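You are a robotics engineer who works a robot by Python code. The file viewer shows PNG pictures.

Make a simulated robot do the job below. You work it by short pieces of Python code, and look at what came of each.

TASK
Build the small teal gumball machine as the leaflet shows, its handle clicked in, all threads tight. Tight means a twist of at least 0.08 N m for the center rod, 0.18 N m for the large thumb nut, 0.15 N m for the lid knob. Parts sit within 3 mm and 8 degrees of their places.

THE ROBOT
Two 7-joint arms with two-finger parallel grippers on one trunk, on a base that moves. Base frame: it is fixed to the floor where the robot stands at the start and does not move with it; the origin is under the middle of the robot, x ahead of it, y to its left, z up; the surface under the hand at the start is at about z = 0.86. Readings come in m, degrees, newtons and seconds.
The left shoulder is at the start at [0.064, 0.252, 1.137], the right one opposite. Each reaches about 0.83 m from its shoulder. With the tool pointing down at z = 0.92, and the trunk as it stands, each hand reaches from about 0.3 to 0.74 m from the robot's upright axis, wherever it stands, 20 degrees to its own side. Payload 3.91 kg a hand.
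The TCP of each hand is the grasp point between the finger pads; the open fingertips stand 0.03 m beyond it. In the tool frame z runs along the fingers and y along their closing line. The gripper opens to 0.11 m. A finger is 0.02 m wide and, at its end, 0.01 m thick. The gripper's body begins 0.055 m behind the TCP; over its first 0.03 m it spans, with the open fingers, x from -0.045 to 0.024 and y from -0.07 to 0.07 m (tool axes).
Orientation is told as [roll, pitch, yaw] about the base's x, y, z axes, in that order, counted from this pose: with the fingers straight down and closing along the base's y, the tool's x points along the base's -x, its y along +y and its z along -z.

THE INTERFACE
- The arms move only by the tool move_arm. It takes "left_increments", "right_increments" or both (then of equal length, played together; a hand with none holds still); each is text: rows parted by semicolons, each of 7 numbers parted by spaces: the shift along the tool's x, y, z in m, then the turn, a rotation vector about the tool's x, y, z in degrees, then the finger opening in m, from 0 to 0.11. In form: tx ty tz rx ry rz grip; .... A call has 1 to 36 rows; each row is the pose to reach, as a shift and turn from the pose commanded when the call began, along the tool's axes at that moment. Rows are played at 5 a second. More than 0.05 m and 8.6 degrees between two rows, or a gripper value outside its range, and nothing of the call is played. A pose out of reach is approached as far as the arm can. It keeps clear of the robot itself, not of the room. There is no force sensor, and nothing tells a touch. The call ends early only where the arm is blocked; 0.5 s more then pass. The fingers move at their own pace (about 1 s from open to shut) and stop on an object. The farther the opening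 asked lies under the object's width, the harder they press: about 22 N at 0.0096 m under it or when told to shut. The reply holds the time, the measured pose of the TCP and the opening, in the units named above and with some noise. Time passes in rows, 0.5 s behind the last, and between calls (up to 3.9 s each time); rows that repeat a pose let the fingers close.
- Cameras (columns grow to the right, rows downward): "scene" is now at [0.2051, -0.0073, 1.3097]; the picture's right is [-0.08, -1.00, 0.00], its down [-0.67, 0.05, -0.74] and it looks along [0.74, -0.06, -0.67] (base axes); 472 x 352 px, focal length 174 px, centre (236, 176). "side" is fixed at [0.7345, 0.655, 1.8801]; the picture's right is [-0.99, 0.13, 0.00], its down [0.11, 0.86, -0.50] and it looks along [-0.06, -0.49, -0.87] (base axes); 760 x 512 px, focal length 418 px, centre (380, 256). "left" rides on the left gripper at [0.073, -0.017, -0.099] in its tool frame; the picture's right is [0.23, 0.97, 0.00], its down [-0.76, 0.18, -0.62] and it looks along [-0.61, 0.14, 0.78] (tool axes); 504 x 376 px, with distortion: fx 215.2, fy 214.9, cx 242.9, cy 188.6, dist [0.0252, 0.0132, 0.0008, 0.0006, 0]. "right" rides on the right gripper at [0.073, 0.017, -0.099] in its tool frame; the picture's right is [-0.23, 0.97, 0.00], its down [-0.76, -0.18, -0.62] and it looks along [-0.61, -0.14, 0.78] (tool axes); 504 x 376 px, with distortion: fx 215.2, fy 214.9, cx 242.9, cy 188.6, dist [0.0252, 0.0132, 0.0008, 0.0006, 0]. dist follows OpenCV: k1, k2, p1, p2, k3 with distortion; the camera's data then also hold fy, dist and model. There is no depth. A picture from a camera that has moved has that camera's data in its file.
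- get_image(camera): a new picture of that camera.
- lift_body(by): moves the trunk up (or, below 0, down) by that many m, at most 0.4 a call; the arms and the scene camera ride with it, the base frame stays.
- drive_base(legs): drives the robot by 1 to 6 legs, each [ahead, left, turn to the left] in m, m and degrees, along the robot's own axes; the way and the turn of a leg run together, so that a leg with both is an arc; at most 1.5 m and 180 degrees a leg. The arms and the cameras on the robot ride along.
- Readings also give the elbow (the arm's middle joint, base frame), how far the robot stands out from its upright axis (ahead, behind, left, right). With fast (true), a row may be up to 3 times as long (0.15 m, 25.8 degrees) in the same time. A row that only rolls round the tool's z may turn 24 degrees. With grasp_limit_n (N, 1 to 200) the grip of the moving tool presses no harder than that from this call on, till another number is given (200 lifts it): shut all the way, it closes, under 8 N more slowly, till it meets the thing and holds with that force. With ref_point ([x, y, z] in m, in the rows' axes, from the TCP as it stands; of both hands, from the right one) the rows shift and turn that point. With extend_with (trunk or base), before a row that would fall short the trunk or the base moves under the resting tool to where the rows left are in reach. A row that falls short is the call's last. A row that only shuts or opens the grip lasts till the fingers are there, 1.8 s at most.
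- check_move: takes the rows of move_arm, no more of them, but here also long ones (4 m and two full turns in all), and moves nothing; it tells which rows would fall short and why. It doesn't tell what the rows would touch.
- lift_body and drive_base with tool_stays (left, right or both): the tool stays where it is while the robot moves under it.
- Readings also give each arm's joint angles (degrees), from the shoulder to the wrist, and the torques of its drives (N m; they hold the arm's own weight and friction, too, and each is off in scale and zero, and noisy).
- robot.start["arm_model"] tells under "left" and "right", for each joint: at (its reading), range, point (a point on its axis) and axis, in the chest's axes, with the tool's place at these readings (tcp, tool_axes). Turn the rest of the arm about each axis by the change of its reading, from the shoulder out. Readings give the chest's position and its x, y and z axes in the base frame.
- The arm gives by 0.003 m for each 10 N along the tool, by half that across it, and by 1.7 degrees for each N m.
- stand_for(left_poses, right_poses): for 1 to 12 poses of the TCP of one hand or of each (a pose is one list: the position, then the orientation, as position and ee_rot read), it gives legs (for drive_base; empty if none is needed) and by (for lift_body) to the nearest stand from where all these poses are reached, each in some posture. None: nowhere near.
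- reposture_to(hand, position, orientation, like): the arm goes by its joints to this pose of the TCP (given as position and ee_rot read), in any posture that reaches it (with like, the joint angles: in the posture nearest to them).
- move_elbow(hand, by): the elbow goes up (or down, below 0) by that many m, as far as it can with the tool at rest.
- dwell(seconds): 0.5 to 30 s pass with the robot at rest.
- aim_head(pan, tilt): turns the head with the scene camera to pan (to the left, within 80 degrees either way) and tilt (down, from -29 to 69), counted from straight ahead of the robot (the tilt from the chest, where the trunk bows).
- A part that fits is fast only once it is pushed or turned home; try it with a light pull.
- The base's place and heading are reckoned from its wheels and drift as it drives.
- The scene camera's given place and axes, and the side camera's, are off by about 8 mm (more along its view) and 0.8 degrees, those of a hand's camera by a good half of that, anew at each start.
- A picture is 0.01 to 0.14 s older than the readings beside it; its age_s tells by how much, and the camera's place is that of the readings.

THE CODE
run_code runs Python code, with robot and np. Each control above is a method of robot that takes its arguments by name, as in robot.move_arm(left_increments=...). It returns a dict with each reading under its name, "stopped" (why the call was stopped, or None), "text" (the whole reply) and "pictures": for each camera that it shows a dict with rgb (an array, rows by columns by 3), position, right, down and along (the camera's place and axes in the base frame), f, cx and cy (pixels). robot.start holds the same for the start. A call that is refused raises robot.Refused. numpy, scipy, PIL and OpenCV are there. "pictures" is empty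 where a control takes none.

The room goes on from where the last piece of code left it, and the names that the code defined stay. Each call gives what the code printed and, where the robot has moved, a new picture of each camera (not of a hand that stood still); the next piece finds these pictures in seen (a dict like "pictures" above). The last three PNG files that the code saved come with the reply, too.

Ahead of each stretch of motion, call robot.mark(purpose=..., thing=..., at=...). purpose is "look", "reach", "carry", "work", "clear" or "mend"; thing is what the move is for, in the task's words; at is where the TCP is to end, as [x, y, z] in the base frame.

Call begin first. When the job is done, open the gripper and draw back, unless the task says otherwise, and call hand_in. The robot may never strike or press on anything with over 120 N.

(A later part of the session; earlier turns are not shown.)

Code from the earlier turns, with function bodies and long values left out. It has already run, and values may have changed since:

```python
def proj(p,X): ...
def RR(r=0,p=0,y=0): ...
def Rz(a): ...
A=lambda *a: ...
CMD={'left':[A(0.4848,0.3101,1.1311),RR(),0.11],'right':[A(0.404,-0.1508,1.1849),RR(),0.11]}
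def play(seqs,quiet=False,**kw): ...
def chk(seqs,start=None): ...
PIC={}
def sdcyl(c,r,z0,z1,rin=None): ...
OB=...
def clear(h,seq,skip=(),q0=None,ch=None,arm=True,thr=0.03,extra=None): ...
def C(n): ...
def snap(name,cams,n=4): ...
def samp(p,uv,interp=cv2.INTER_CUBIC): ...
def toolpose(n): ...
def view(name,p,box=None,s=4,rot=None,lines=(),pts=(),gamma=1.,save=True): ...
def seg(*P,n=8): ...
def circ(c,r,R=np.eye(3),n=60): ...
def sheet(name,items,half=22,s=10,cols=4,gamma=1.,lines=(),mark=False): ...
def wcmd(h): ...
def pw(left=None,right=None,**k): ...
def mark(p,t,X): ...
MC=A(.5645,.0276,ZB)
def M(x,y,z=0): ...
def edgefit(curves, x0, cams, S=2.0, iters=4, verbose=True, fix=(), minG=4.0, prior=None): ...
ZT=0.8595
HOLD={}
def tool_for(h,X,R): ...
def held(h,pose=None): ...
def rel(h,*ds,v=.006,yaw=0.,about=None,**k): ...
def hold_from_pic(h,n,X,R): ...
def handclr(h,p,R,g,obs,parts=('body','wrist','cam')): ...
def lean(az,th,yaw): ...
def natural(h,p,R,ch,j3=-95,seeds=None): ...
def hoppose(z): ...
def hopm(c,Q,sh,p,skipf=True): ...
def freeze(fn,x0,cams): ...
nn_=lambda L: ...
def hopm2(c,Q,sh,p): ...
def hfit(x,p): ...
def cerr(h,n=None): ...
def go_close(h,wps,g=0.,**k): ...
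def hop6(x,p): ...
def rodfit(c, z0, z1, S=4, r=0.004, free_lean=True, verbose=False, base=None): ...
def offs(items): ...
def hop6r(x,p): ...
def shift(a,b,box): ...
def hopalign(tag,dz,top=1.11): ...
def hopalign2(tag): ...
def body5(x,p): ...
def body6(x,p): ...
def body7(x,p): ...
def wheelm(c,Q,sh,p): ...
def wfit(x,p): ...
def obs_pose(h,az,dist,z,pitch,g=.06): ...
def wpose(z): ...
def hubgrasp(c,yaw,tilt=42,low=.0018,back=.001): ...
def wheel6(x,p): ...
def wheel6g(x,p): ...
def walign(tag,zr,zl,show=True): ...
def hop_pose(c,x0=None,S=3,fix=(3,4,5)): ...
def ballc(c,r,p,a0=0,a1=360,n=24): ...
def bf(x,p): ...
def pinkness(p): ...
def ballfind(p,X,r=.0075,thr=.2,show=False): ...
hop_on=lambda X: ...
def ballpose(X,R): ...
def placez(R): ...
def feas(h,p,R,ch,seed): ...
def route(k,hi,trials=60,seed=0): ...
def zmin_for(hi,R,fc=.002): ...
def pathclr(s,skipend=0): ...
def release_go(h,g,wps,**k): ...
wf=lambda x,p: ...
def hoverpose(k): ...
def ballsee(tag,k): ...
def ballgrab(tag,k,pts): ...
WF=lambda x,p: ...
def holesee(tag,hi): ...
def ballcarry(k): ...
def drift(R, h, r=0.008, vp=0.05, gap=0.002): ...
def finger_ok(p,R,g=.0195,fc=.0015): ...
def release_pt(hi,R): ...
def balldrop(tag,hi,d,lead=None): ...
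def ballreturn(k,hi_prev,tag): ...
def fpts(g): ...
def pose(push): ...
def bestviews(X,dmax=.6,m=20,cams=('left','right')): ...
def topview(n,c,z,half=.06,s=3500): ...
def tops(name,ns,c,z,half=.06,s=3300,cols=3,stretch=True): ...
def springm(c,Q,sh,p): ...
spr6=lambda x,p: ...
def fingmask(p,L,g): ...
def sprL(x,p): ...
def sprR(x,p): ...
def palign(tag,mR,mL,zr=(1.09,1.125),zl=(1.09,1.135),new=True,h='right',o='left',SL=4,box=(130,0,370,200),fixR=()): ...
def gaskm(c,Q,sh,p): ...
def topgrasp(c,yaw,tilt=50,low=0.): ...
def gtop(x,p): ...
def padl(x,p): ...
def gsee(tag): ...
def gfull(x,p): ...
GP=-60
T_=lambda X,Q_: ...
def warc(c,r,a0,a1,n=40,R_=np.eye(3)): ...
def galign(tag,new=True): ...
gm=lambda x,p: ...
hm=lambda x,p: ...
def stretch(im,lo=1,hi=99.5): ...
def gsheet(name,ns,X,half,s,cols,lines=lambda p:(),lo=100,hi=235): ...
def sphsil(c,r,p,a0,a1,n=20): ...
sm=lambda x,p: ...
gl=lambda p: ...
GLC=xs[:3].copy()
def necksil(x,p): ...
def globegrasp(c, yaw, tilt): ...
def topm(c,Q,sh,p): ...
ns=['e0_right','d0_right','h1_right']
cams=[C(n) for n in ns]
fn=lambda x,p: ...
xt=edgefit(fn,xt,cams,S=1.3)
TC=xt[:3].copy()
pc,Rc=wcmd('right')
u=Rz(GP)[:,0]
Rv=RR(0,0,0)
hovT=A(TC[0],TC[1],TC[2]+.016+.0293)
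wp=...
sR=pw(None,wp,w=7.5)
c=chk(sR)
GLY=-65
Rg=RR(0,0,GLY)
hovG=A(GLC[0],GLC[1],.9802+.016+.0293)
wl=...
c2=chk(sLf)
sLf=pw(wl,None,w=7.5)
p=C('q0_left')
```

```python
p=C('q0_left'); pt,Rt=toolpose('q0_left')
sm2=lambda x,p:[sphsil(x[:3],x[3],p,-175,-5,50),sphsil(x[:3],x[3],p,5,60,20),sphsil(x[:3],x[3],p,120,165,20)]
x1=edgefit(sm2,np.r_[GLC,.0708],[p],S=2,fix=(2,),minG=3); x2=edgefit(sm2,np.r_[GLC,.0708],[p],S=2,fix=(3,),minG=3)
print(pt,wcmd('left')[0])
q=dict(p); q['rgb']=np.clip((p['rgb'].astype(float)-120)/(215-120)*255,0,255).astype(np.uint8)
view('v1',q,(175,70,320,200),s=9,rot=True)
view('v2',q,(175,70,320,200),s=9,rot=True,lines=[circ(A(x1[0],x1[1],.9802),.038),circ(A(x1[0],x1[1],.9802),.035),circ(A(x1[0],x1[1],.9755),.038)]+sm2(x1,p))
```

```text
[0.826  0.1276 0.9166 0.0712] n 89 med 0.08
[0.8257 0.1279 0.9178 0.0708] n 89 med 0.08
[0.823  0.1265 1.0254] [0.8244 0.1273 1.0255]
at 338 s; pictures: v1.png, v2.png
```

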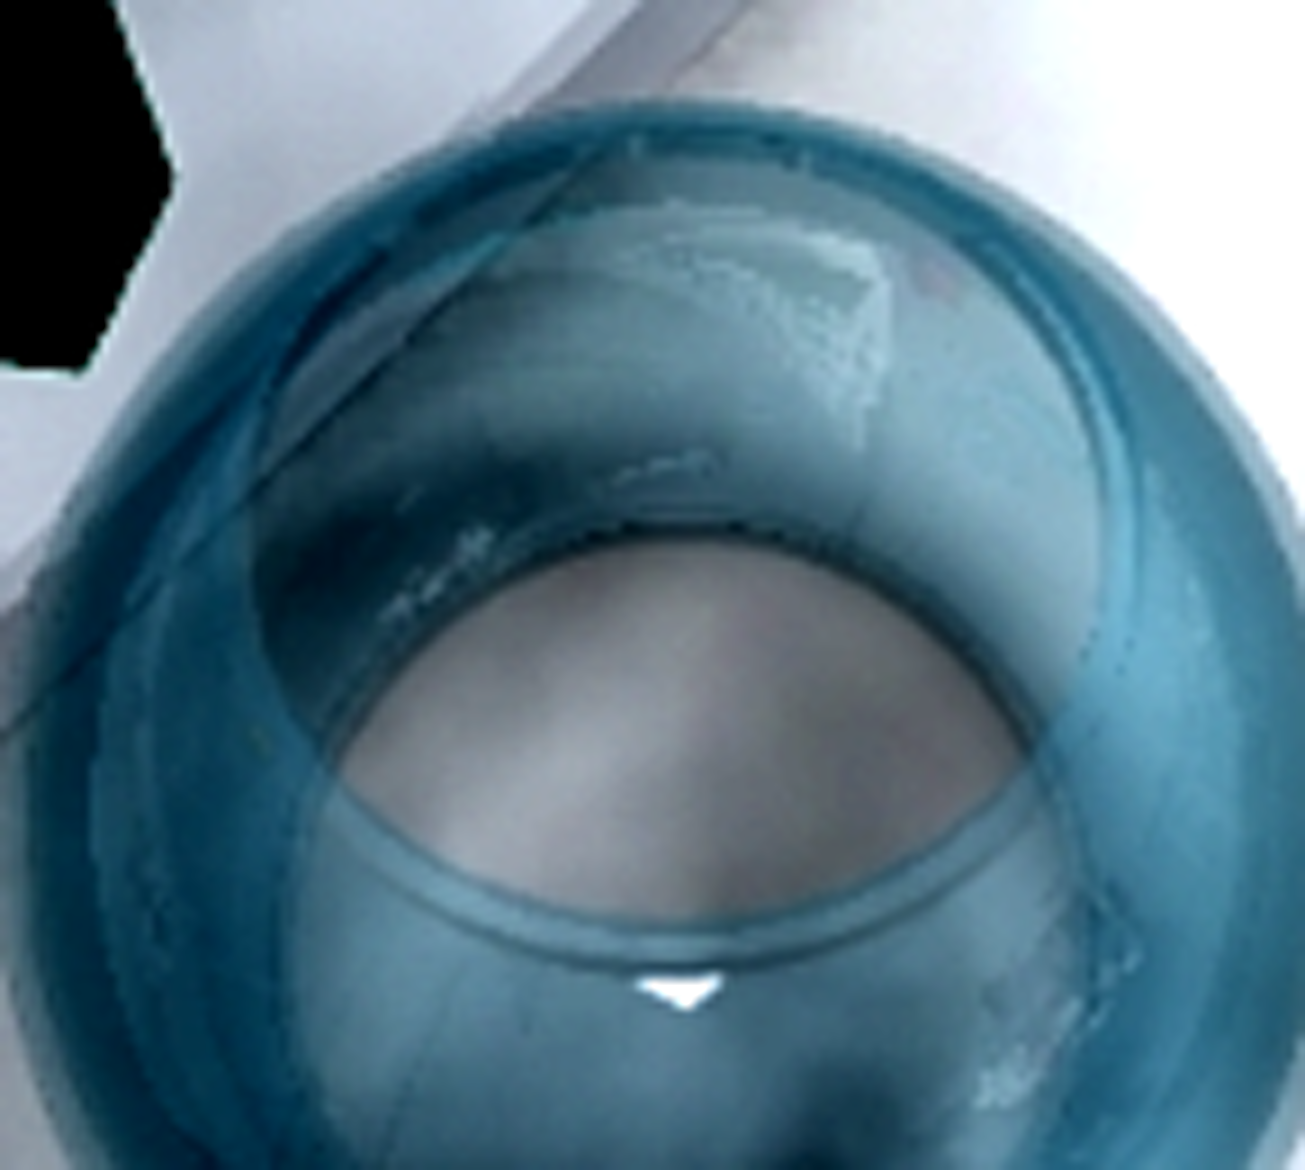

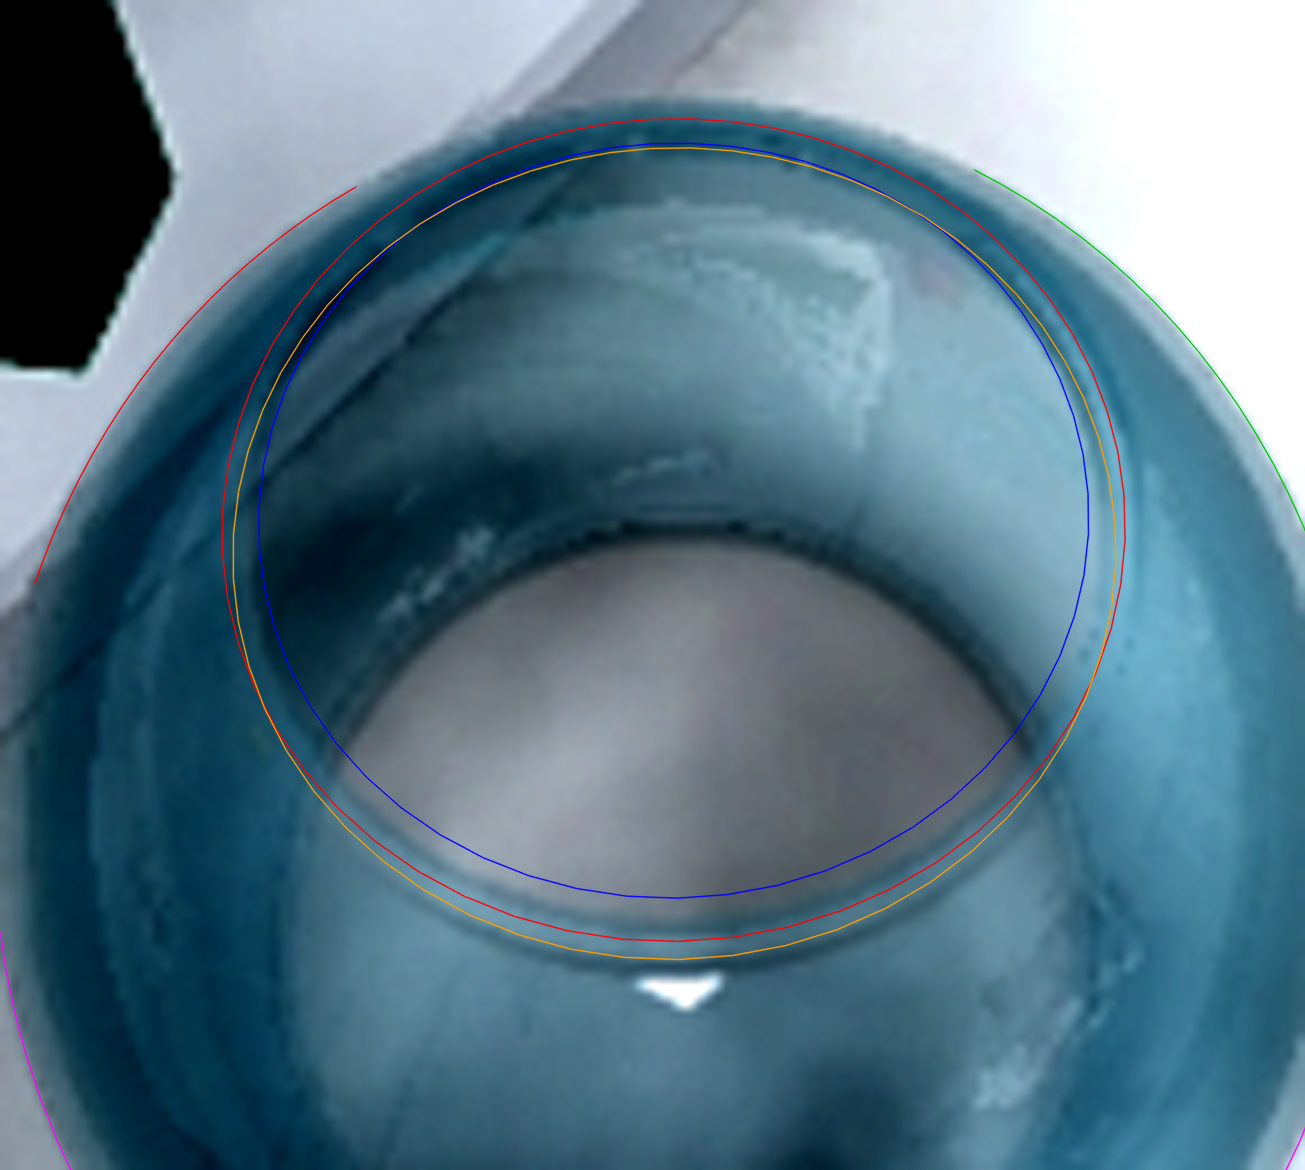

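```python
b=GLY+180-13
def neckm(x,p):
    c=A(x[0],x[1],x[2]); return [warc(c,x[3],b-85,b+85,60)]
xn=edgefit(neckm,[x1[0],x1[1],.9802,.036],[p],S=2.2,fix=(0,1),minG=2)
xn2=edgefit(neckm,xn,[p],S=1.2,fix=(2,),minG=2)
# radial profile at the near side
for ang in(0,-30,30):
    rr=np.arange(.033,.046,.0005); X=np.array([A(xn[0],xn[1],xn[2])+r_*Rz(b+ang)[:,0] for r_ in rr]); v=np.mean([samp(p,proj(p,np.array([A(xn[0],xn[1],xn[2])+r_*Rz(b+ang+da)[:,0] for r_ in rr]))).mean(-1) for da in np.arange(-8,8.1,1)],0)
    print(ang,[(round(r_*1e3,1),int(a)) for r_,a in zip(rr,v)])
for ang in(-100,100):
    rr=np.arange(.033,.046,.0005); v=np.mean([samp(p,proj(p,np.array([A(xn[0],xn[1],xn[2])+r_*Rz(b+ang+da)[:,0] for r_ in rr]))).mean(-1) for da in np.arange(-8,8.1,1)],0)
    print(ang,[(round(r_*1e3,1),int(a)) for r_,a in zip(rr,v)])
gl=lambda p:[sphsil(A(.8255,.1274,.9166),.0712,p,-60,240,80),circ(A(.8255,.1274,.9802),.039),circ(A(.8255,.1274,.9762),.039)]
gsheet('v1',['f3_right','h0_right','p5_right','p6_right'],A(.825,.127,.975),26,11,2,lines=gl)
def padL(x,p):
    L=[]
    for s_,y in((1,x[0]),(-1,x[1])):
        L+= [pt+seg(A(-x[2],s_*y,x[3]-.022),A(-x[2],s_*y,x[3]-.002),n=14)@Rt.T, pt+seg(A(-x[2]+.002,s_*y,x[3]),A(x[2]-.002,s_*y,x[3]),n=12)@Rt.T]
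    return L
edgefit(padL,[.0485,.0485,.01,.0293],[p],S=2.5,fix=(2,))
```

```text
[0.826  0.1276 0.9757 0.0365] n 52 med 0.19
[0.826  0.1271 0.9757 0.0368] n 52 med 0.09
0 [(np.float64(33.0), 180), (np.float64(33.5), 179), (np.float64(34.0), 179), (np.float64(34.5), 179), (np.float64(35.0), 176), (np.float64(35.5), 169), (np.float64(36.0), 166), (np.float64(36.5), 171), (np.float64(37.0), 174), (np.float64(37.5), 174), (np.float64(38.0), 171), (np.float64(38.5), 164), (np.float64(39.0), 161), (np.float64(39.5), 166), (np.float64(40.0), 169), (np.float64(40.5), 168), (np.float64(41.0), 168), (np.float64(41.5), 167), (np.float64(42.0), 167), (np.float64(42.5), 167), (np.float64(43.0), 166), (np.float64(43.5), 166), (np.float64(44.0), 165), (np.float64(44.5), 165), (np.float64(45.0), 164), (np.float64(45.5), 163)]
-30 [(np.float64(33.0), 142), (np.float64(33.5), 142), (np.float64(34.0), 141), (np.float64(34.5), 141), (np.float64(35.0), 141), (np.float64(35.5), 140), (np.float64(36.0), 141), (np.float64(36.5), 145), (np.float64(37.0), 147), (np.float64(37.5), 147), (np.float64(38.0), 147), (np.float64(38.5), 146), (np.float64(39.0), 146), (np.float64(39.5), 145), (np.float64(40.0), 143), (np.float64(40.5), 143), (np.float64(41.0), 142), (np.float64(41.5), 142), (np.float64(42.0), 141), (np.float64(42.5), 141), (np.float64(43.0), 140), (np.float64(43.5), 140), (np.float64(44.0), 140), (np.float64(44.5), 139), (np.float64(45.0), 139), (np.float64(45.5), 139)]
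30 [(np.float64(33.0), 159), (np.float64(33.5), 159), (np.float64(34.0), 159), (np.float64(34.5), 158), (np.float64(35.0), 156), (np.float64(35.5), 152), (np.float64(36.0), 151), (np.float64(36.5), 157), (np.float64(37.0), 162), (np.float64(37.5), 161), (np.float64(38.0), 156), (np.float64(38.5), 144), (np.float64(39.0), 149), (np.float64(39.5), 175), (np.float64(40.0), 194), (np.float64(40.5), 180), (np.float64(41.0), 169), (np.float64(41.5), 161), (np.float64(42.0), 158), (np.float64(42.5), 159), (np.float64(43.0), 159), (np.float64(43.5), 159), (np.float64(44.0), 159), (np.float64(44.5), 159), (np.float64(45.0), 159), (np.float64(45.5), 158)]
-100 [(np.float64(33.0), 149), (np.float64(33.5), 149), (np.float64(34.0), 147), (np.float64(34.5), 144), (np.float64(35.0), 140), (np.float64(35.5), 138), (np.float64(36.0), 135), (np.float64(36.5), 131), (np.float64(37.0), 126), (np.float64(37.5), 125), (np.float64(38.0), 127), (np.float64(38.5), 131), (np.float64(39.0), 136), (np.float64(39.5), 139), (np.float64(40.0), 139), (np.float64(40.5), 138), (np.float64(41.0), 138), (np.float64(41.5), 138), (np.float64(42.0), 140), (np.float64(42.5), 143), (np.float64(43.0), 146), (np.float64(43.5), 151), (np.float64(44.0), 155), (np.float64(44.5), 159), (np.float64(45.0), 162), (np.float64(45.5), 166)]
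100 [(np.float64(33.0), 178), (np.float64(33.5), 178), (np.float64(34.0), 179), (np.float64(34.5), 180), (np.float64(35.0), 181), (np.float64(35.5), 182), (np.float64(36.0), 183), (np.float64(36.5), 180), (np.float64(37.0), 178), (np.float64(37.5), 179), (np.float64(38.0), 181), (np.float64(38.5), 182), (np.float64(39.0), 182), (np.float64(39.5), 178), (np.float64(40.0), 175), (np.float64(40.5), 178), (np.float64(41.0), 179), (np.float64(41.5), 179), (np.float64(42.0), 179), (np.float64(42.5), 179), (np.float64(43.0), 178), (np.float64(43.5), 177), (np.float64(44.0), 177), (np.float64(44.5), 176), (np.float64(45.0), 175), (np.float64(45.5), 174)]
[0.049  0.0489 0.01   0.0302] n 52 med 0.08
at 338 s; pictures: v1.png
```

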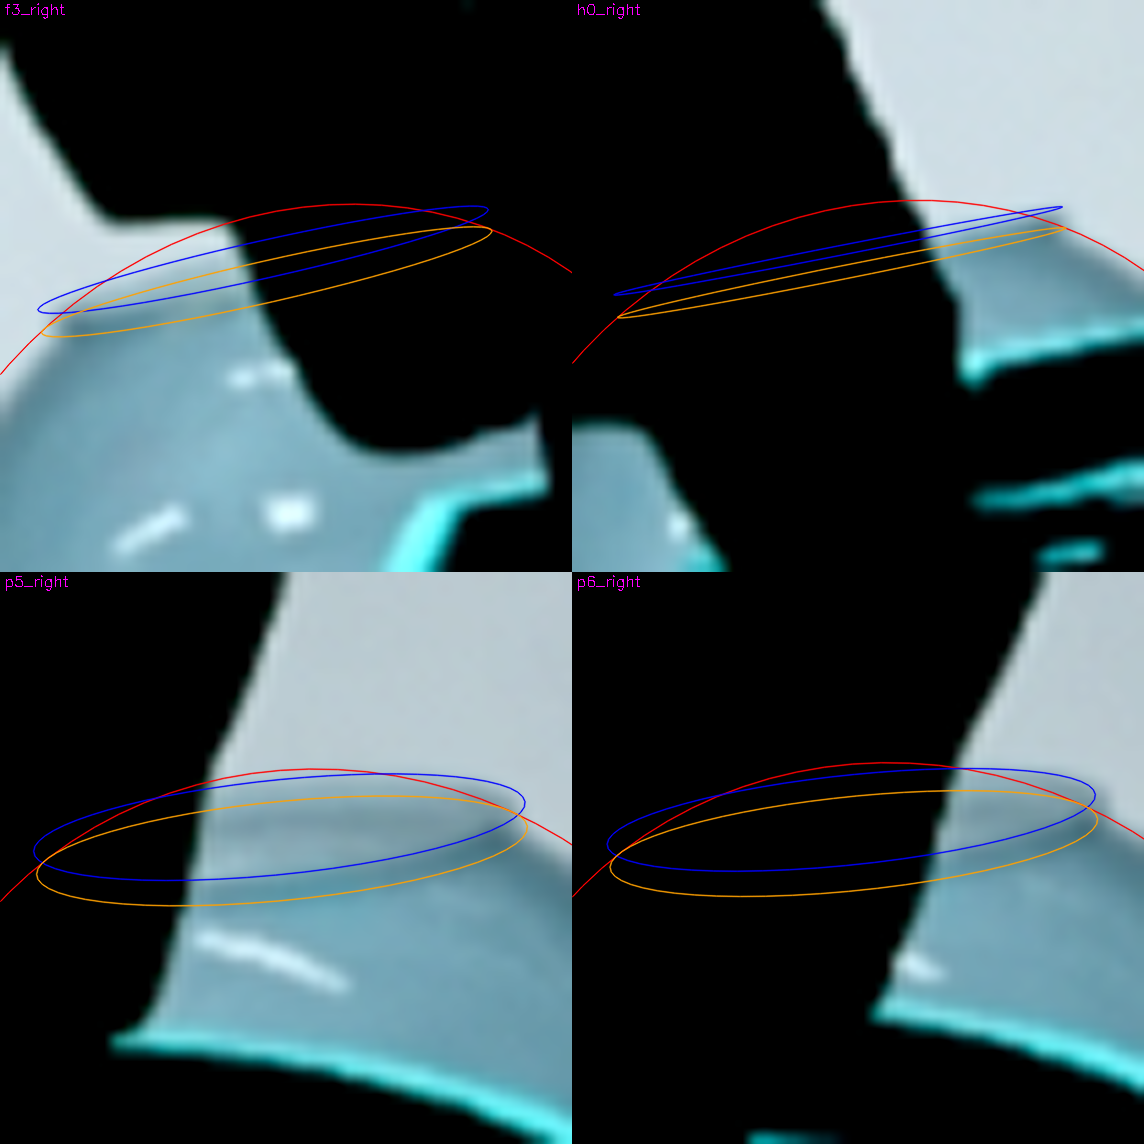

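```python
pl,Rl=wcmd('left'); d=A(x1[0]-pt[0],x1[1]-pt[1],.9763+.030-pt[2]); print(d*1e3)
go_close('left',[(pl+A(d[0],d[1],-.008),Rl,.09,.006),(pl+d,Rl,.086,.005)],g=.06)
snap('q1',['left','scene','side'],n=6); p=C('q1_left'); pt,Rt=toolpose('q1_left')
x3=edgefit(sm2,np.r_[x1[:3],.0712],[p],S=3,fix=(3,),minG=3); print('centre in tool',Rt.T@(x3[:3]-pt)*1e3)
q=dict(p); q['rgb']=np.clip((p['rgb'].astype(float)-20)/(215-20)*255,0,255).astype(np.uint8)
view('v1',q,(150,70,340,220),s=7,rot=True,lines=[circ(x3[:3]+A(0,0,.063),.039)])
```

```text
[  2.9413   1.0599 -19.0674]
left pos [0.8254 0.1246 1.0065] rot [0.0, 0.0, -65.3] grip 0.0795 | err mm [-1.8 -0.9  0.1] deg [ 0.    0.   -0.26]
   q [103.0, 14.7, -109.3, 44.3, 105.2, -78.5, -37.7] tau [24.24, -0.77, 4.12, -2.62, 0.06, -0.21, -0.21] elbow [0.5446, 0.2413, 1.2463]
   t 340.0 base [0.199, -0.0714, 0.4] chest [0.1965, -0.0698, 1.2507] trunk [-0.498, 0.016]
[0.8253 0.1291 0.916  0.0712] n 78 med 0.09
centre in tool [ 0.9397  0.1266 90.1483]
at 340 s; pictures: scene, left, side, v1.png
```

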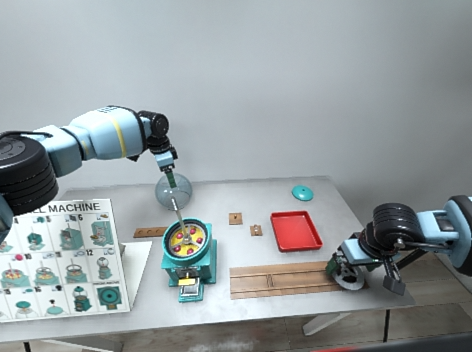

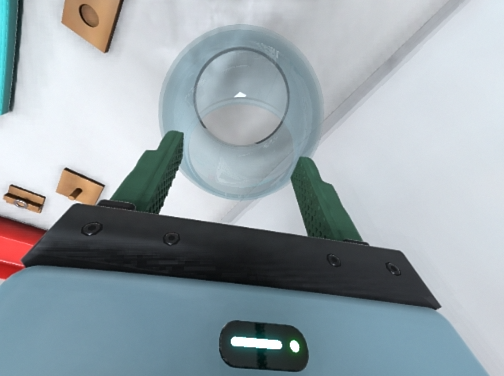

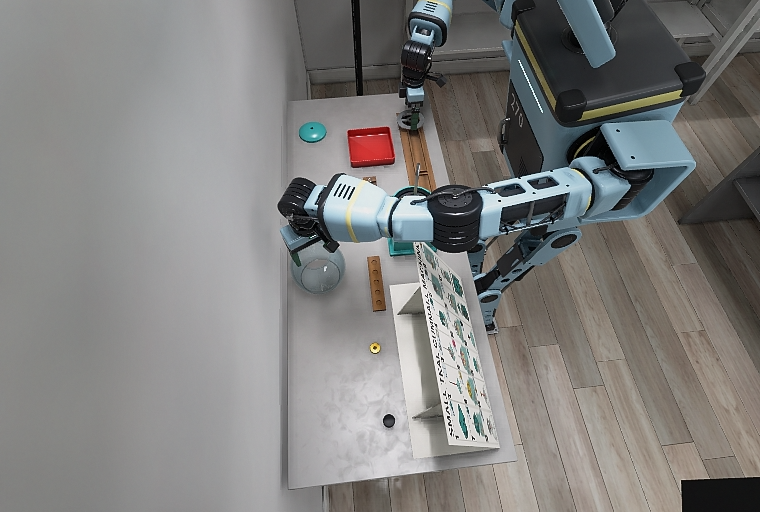

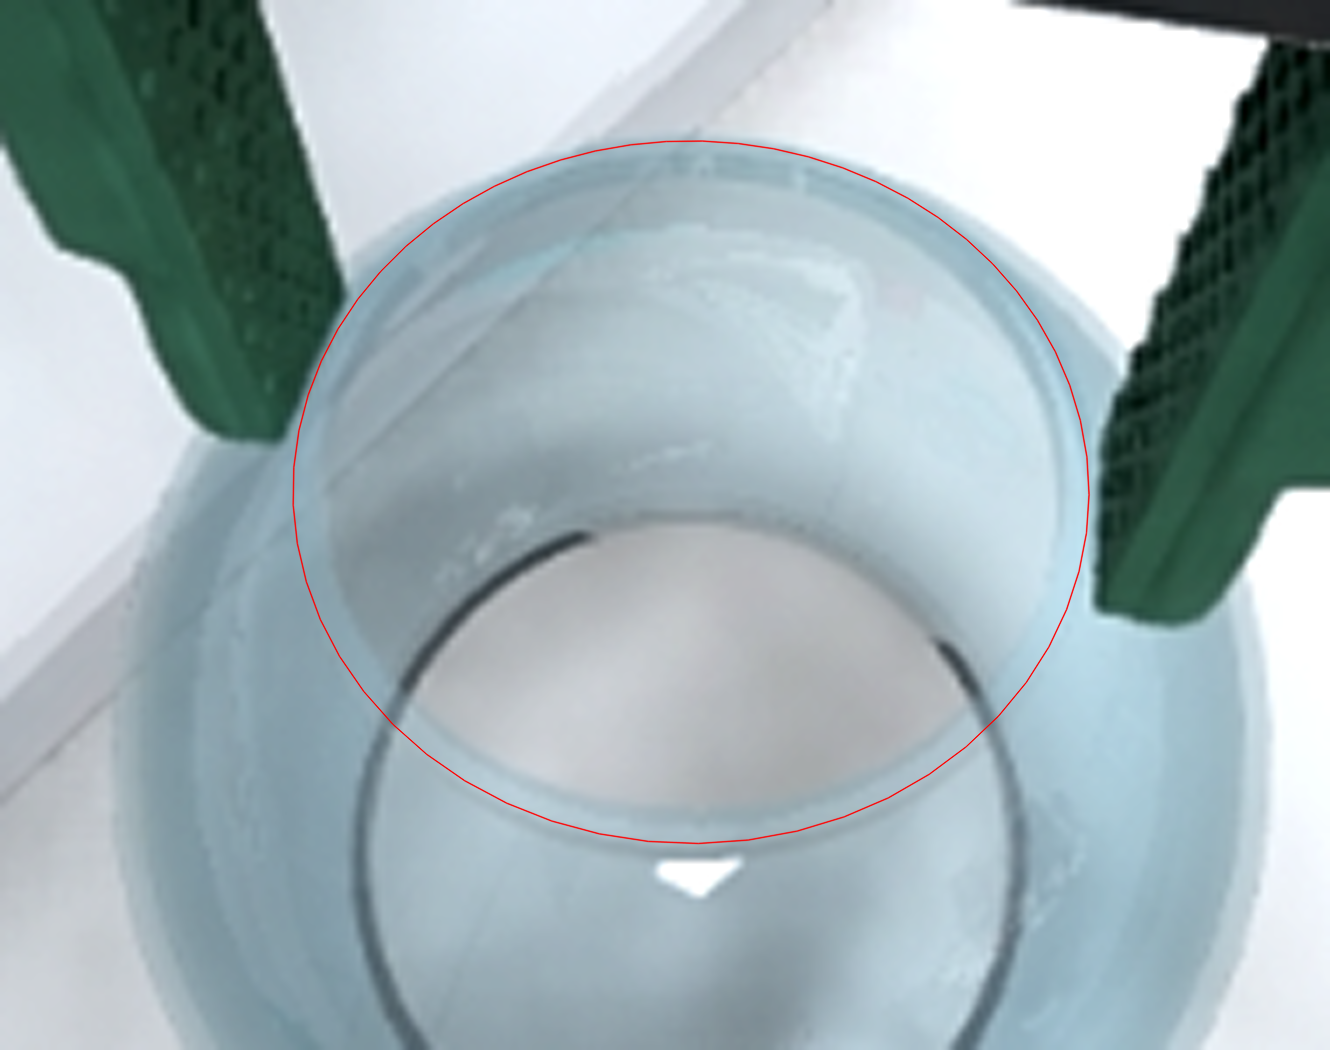

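```python
mark('carry','glass globe',A(MC[0],MC[1],1.004+.1168+.03))
rel('left',A(0,0,.006),v=.002)
snap('q2',['left'],n=6); p=C('q2_left'); pt,Rt=toolpose('q2_left')
x4=edgefit(sm2,np.r_[x3[:3]+A(0,0,.003),.0712],[p],S=3,fix=(3,),minG=3); print('centre in tool',Rt.T@(x4[:3]-pt)*1e3)
q=dict(p); q['rgb']=np.clip((p['rgb'].astype(float)-20)/(215-20)*255,0,255).astype(np.uint8)
view('v1',q,(150,70,340,220),s=7,rot=True,lines=[circ(x4[:3]+A(0,0,.063),.039)])
```

```text
left pos [0.827  0.1253 1.0106] rot [-0.1, 0.0, -65.3] grip 0.0791 | err mm [-0.2 -0.2 -1.8] deg [-0.04  0.09 -0.26]
   q [103.5, 14.9, -109.0, 44.7, 105.1, -79.1, -37.5] tau [26.02, -0.28, 4.56, -2.24, -0.03, -0.15, -0.16] elbow [0.5432, 0.2396, 1.2534]
   t 341.4 base [0.199, -0.0714, 0.4] chest [0.1967, -0.0698, 1.2506] trunk [-0.498, 0.016]
[0.8255 0.128  0.9221 0.0712] n 79 med 0.09
centre in tool [ 0.9359  0.1503 90.2024]
at 341 s; pictures: scene, left, side, v1.png
```

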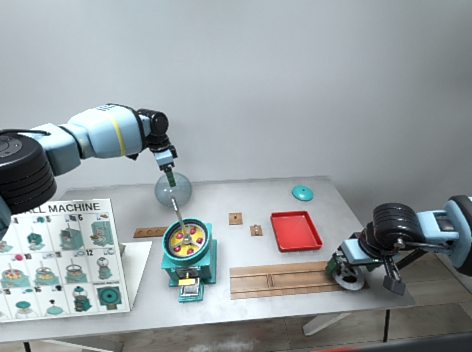

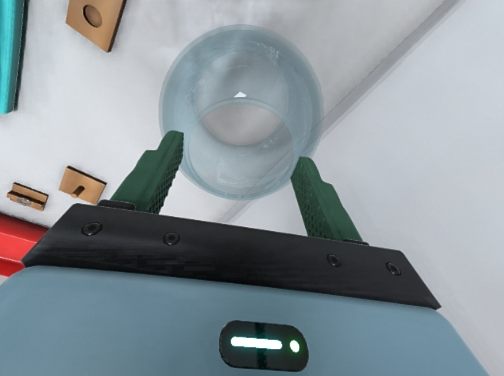

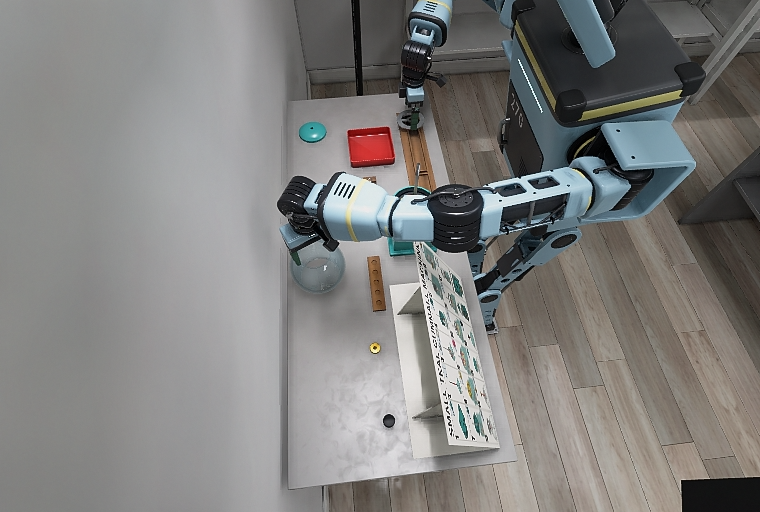

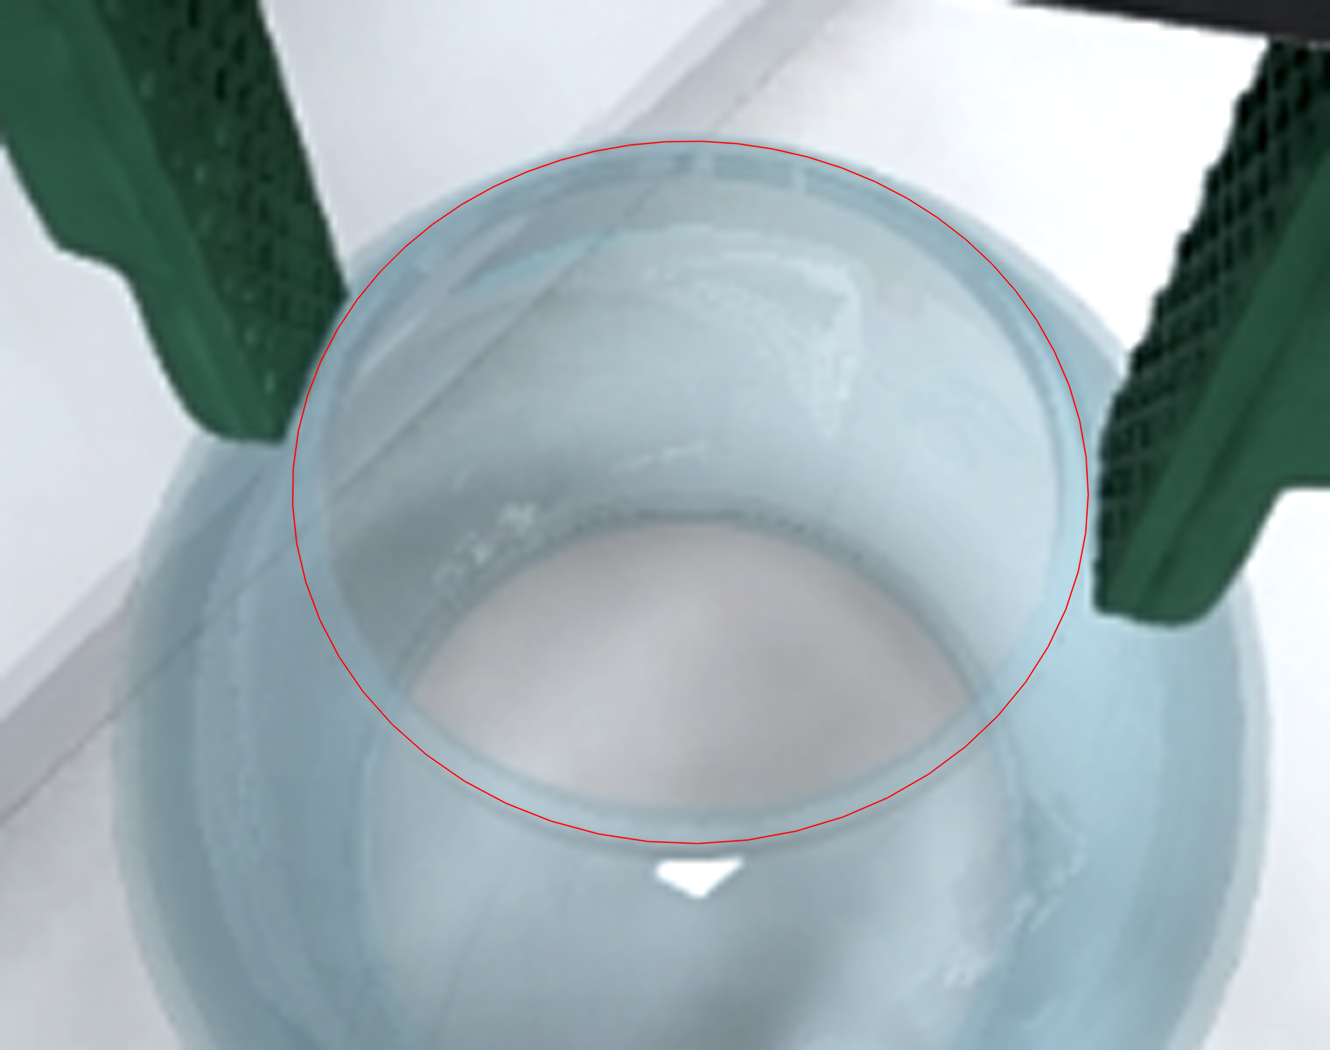

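```python
rel('left',A(0,0,.02),v=.004)
snap('q3',['left'],n=6); p=C('q3_left'); pt,Rt=toolpose('q3_left')
x4=edgefit(sm2,np.r_[x4[:3]+A(0,0,.02),.0712],[p],S=3,fix=(3,),minG=3); print('centre in tool',Rt.T@(x4[:3]-pt)*1e3)
hold_from_pic('left','q3_left',x4[:3],np.eye(3))
```

```text
left pos [0.8276 0.124  1.0323] rot [-0.1, 0.0, -65.3] grip 0.0791 | err mm [ 0.4 -1.5 -0.1] deg [-0.04  0.09 -0.26]
   q [105.1, 15.1, -108.1, 45.0, 105.2, -81.1, -37.5] tau [25.92, -0.32, 4.62, -2.43, -0.02, -0.1, -0.16] elbow [0.5454, 0.2427, 1.2624]
   t 343.1 base [0.199, -0.0714, 0.4] chest [0.1967, -0.0698, 1.2506] trunk [-0.498, 0.016]
[0.8265 0.1291 0.9416 0.0712] n 78 med 0.09
centre in tool [ 0.9365  0.1435 90.1321]
at 343 s; pictures: scene, left, side
```

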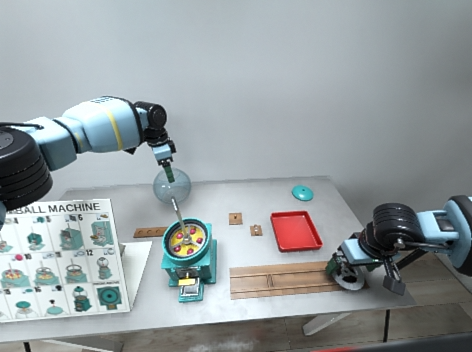

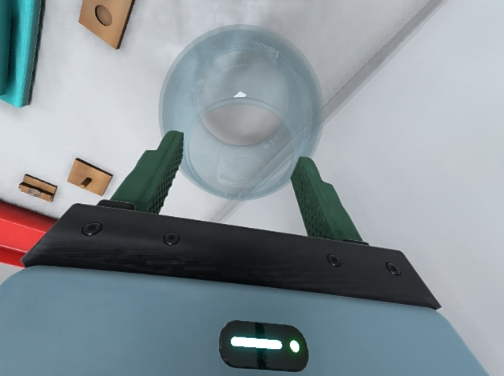

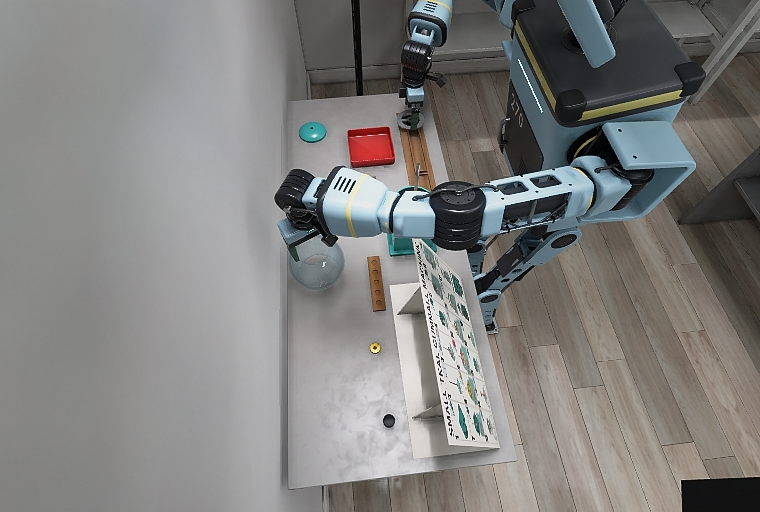

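```python
g=CMD['left'][2]; TL=lambda X:tool_for('left',X,np.eye(3)); c0=A(MC[0]+.0006,MC[1]+.0008,0)
wp=[TL(A(.77,.10,1.07))+(g,.025),TL(A(.69,.07,1.215))+(g,.028),TL(c0+A(0.008,0.003,1.236))+(g,.025),TL(c0+A(0,0,1.17))+(g,.02),TL(c0+A(0,0,1.10))+(g,.018),TL(c0+A(0,0,1.075))+(g,.008)]
s=pw(wp,None,w=7.5); t_,Q_=HOLD['left']
load=np.concatenate([circ(t_+Q_[:,2]*z_,max(np.sqrt(max(.0712**2-z_**2,0)),.0525 if z_<0 else .04),Q_,40) for z_ in np.linspace(-.057,.063,13)])
clear('left',[(a,b,.08) for a,b,c in s['left']],skip=('globe',),thr=.05,extra=load); c=chk(s); print(c); assert 'every row' in c
play(s)
snap('q4',['left','scene','side'],n=6)
view('v1','q4_left',(150,10,340,210),s=6,rot=True,gamma=.8)
sheet('v2',[('q4_scene',M(0,0,.14)),('q4_side',M(0,0,.14))],half=42,s=7,cols=2)
```

```text
left 30 rows; near: {'load-hopper': (8, 29), 'load-rod': (13, 15), 'load-spring': (19, 29), 'load-table': (32, 0), 'load-wheel': (34, 29), 'finger-rod': (35, 29), 'body-wall': (37, 0), 'load-wall': (39, 0), 'load-mbody': (47, 29), 'load-guide': (49, 29)} q [ 130.   30. -103.  114.  114.  -82.   15.]
every row is in reach
left pos [0.5655 0.0249 1.1645] rot [0.0, 0.0, -65.3] grip 0.0791 | err mm [-0.1 -0.6 -0.6] deg [ 0.18 -0.01 -0.06]
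   q [133.0, 29.4, -105.1, 114.8, 115.3, -80.2, 14.1] tau [16.8, -0.18, 6.34, -3.28, -0.1, 0.02, -0.13] elbow [0.4791, 0.3244, 1.3956]
   t 349.5 base [0.199, -0.0714, 0.4] chest [0.2002, -0.0701, 1.2469] trunk [-0.498, 0.016]
at 349 s; pictures: scene, left, side, v1.png, v2.png
```

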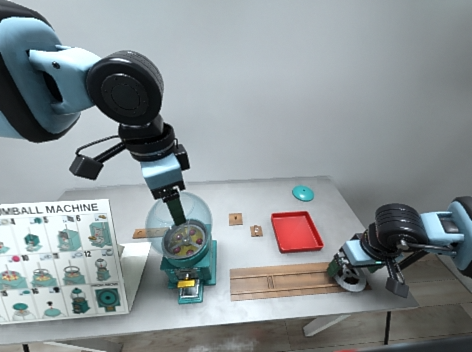

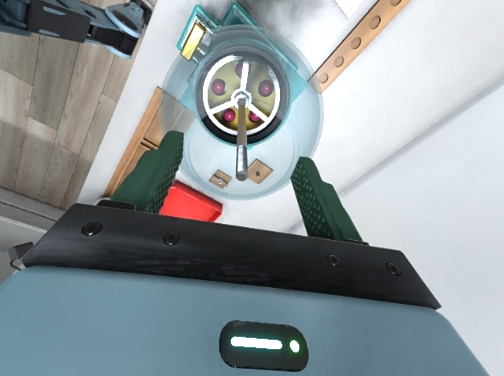

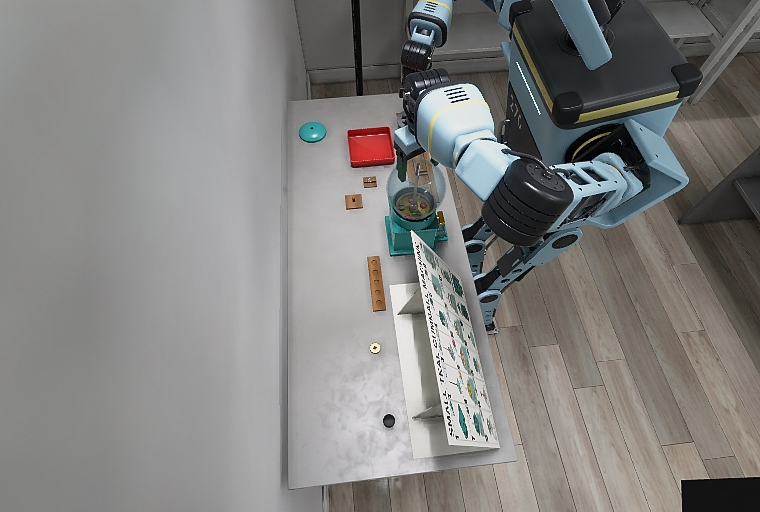

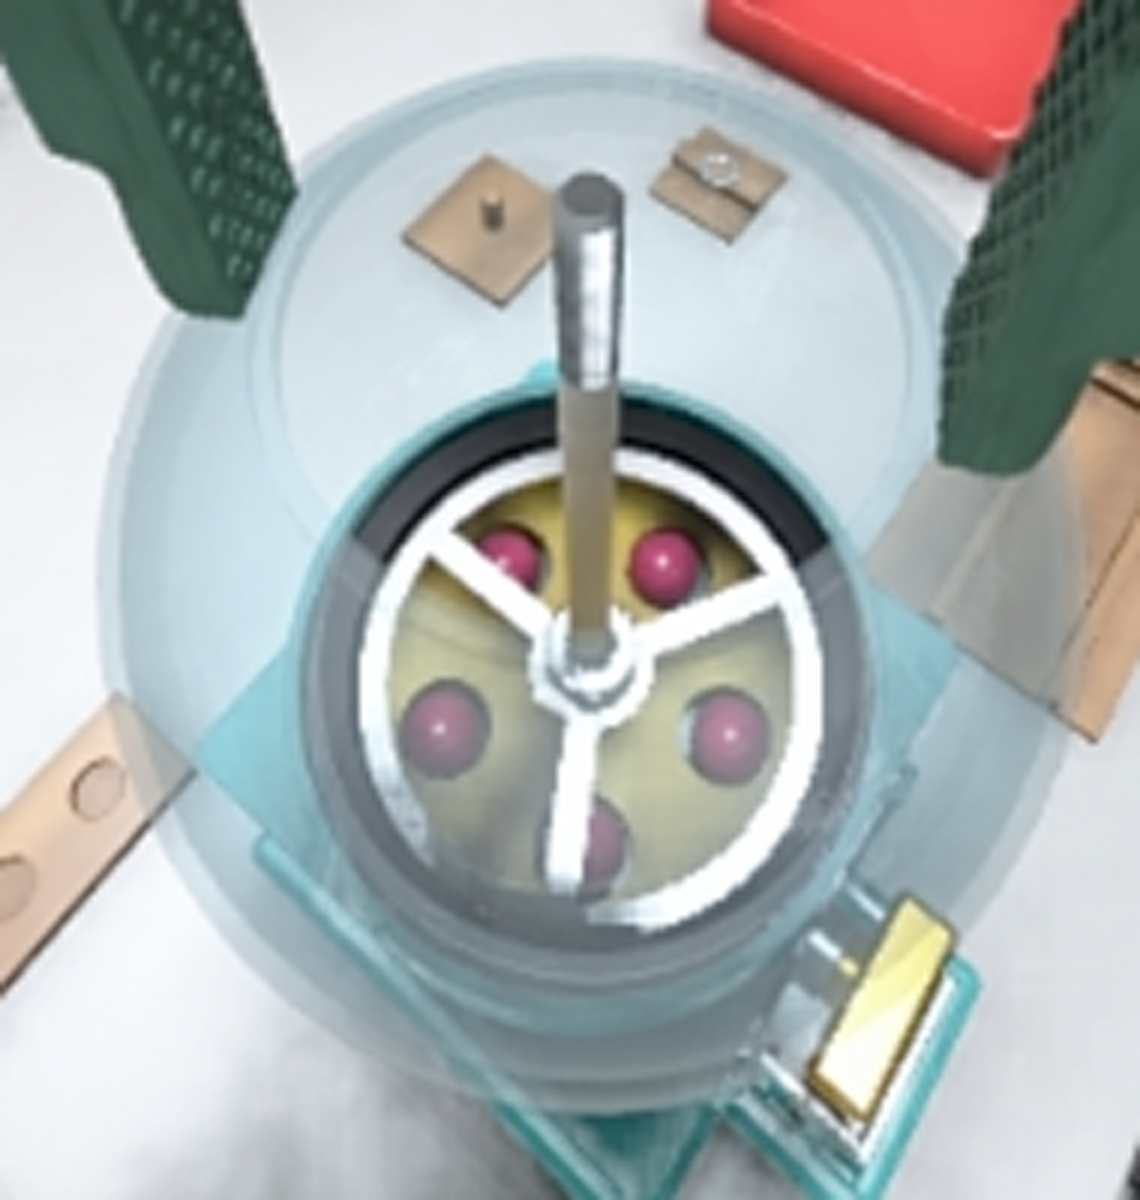

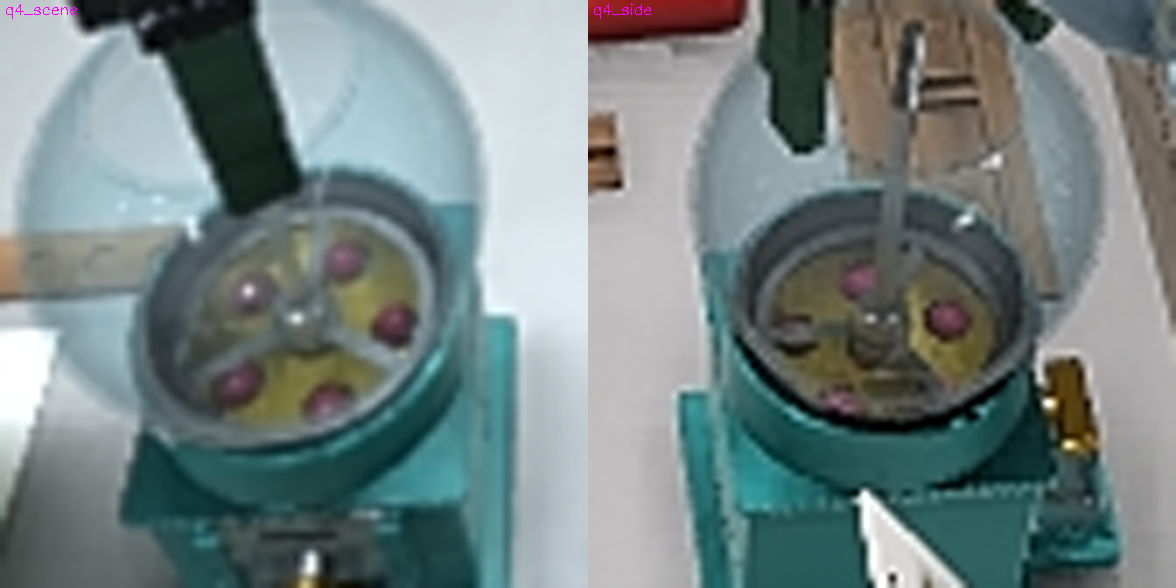

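```python
p1=C('q1_left'); pt1,Rt1=toolpose('q1_left')
bm=lambda x,p:[warc(x[:3],x[3],GLY+180-110,GLY+180+100,60)]
xb=edgefit(bm,[x3[0],x3[1],x3[2]-.057,.0515],[p1],S=2.5,fix=(2,)); print('bottom centre in tool',Rt1.T@(xb[:3]-pt1)*1e3)
def glalign(tag,new=True):
    if new: snap(tag,['left','scene','side'],n=6)
    p=C(tag+'_left'); pt,Rt=toolpose(tag+'_left'); X,R=held('left',(pt,Rt))
    x=edgefit(sm2,np.r_[X,.0712],[p],S=1.5,fix=(3,),minG=3); print('centre in tool',Rt.T@(x[:3]-pt)*1e3)
    sm=lambda x,p:[warc(x[:3],.0404,120*k+12,120*k+108,24) for k in range(3)]+[warc(x[:3],.0454,170,400,60)]
    xs=edgefit(sm,[MC[0],MC[1],.9995],[p],S=3,verbose=False,fix=(2,)); xs=edgefit(sm,xs,[p],S=1.3,fix=(2,)); xs2=edgefit(sm,xs,[p],S=1.3)
    B=x[:3]-R[:,2]*.057; print('spring - globe bottom',(xs-B)*1e3,(xs2-B)*1e3)
    fr,w_,xr,Lr=rodfit(p,1.03,1.10,free_lean=False); print('rod lateral',(fr(1.1)-B)@w_*1e3,w_)
    view('v1',p,(150,10,340,210),s=6,rot=True,gamma=.8,lines=sm(xs,p)+[circ(B,.0525),circ(A(xs[0],xs[1],1.01),.0546)])
    return xs-B
d=glalign('q4',new=False)
```

```text
[0.8257 0.1284 0.859  0.0509] n 60 med 0.1
bottom centre in tool [  0.2121   0.3349 147.1502]
[0.565  0.0296 1.0743 0.0712] n 71 med 0.1
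centre in tool [ 0.7789  0.0813 90.3889]
[0.5654 0.0293 0.9995] n 128 med 0.32
[0.5651 0.0296 1.0015] n 128 med 0.21
spring - globe bottom [  0.3099  -0.3176 -17.8273] [  0.0566  -0.0324 -15.8375]
rod lateral 0.32375387257679983 [ 0.8049  0.5934 -0.    ]
at 349 s; pictures: v1.png
```

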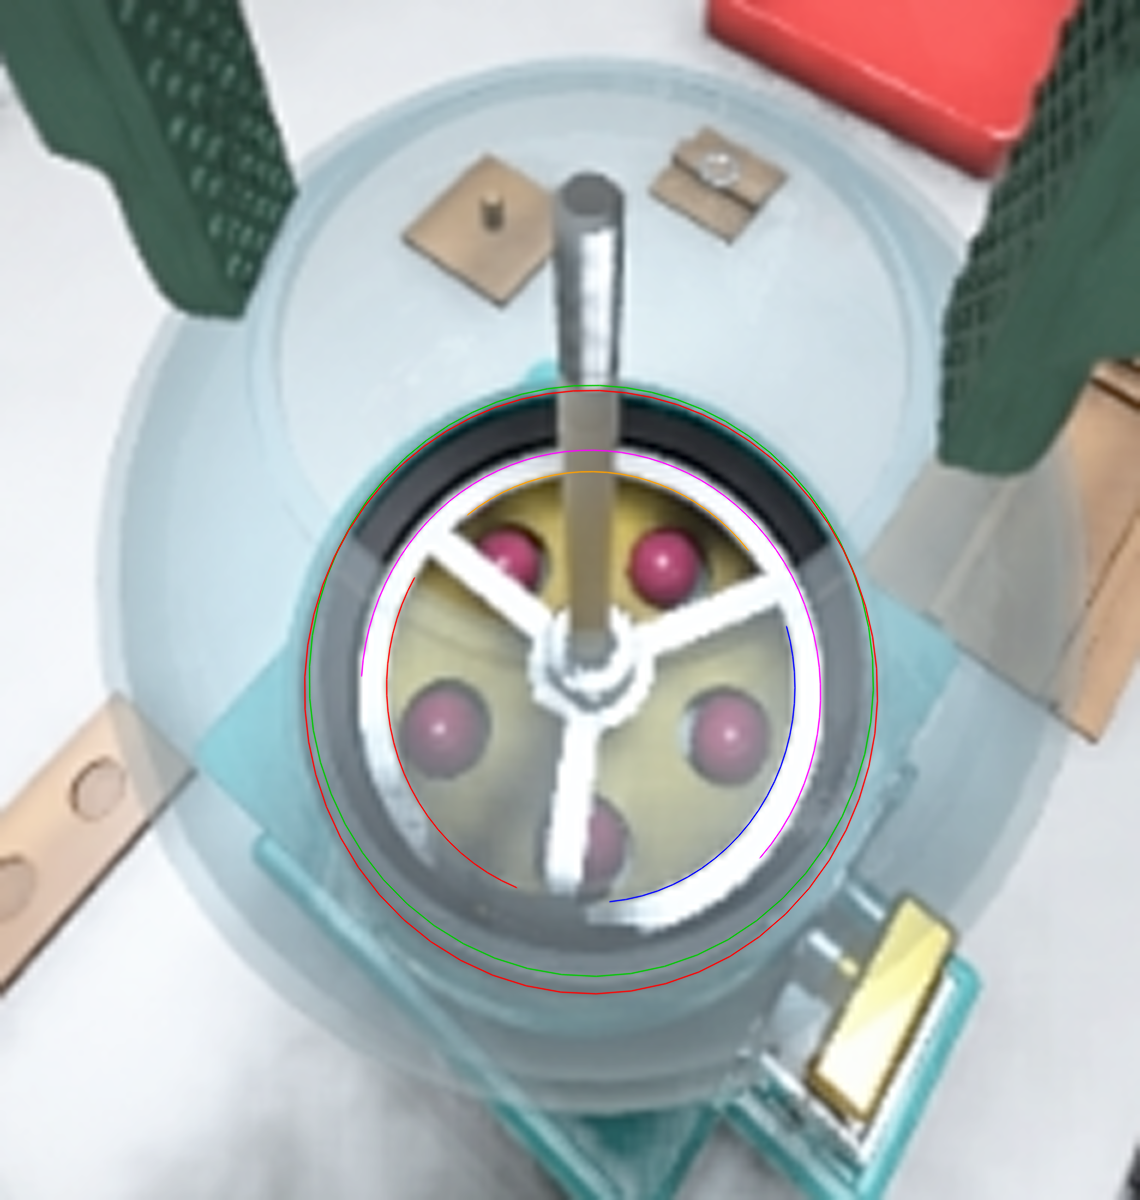

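```python
rel('left',A(-.0001,.0003,-.005),A(-.0001,.0003,-.0115),v=.0025)
d=glalign('q5')
sheet('v2',[('q5_scene',M(0,0,.14)),('q5_side',M(0,0,.14))],half=42,s=7,cols=2)
```

```text
left pos [0.564  0.0272 1.1542] rot [0.0, 0.0, -65.3] grip 0.0791 | err mm [-1.5  1.4  0.6] deg [ 0.18 -0.01 -0.06]
   q [131.9, 29.5, -105.8, 115.7, 113.8, -79.2, 14.8] tau [16.58, -0.58, 6.25, -3.63, -0.07, -0.06, -0.2] elbow [0.4837, 0.3219, 1.3909]
   t 351.3 base [0.199, -0.0714, 0.4] chest [0.1999, -0.0702, 1.2469] trunk [-0.498, 0.016]
[0.5647 0.0294 1.0627 0.0712] n 72 med 0.08
centre in tool [ 0.8094  0.0902 90.3198]
[0.5652 0.0282 0.9995] n 125 med 0.34
[0.5648 0.0287 1.0019] n 125 med 0.19
spring - globe bottom [ 0.4877 -1.132  -6.1959] [ 0.0973 -0.6463 -3.816 ]
rod lateral 0.15509029281760311 [ 0.8033  0.5956 -0.    ]
at 351 s; pictures: scene, left, side, v1.png, v2.png
```

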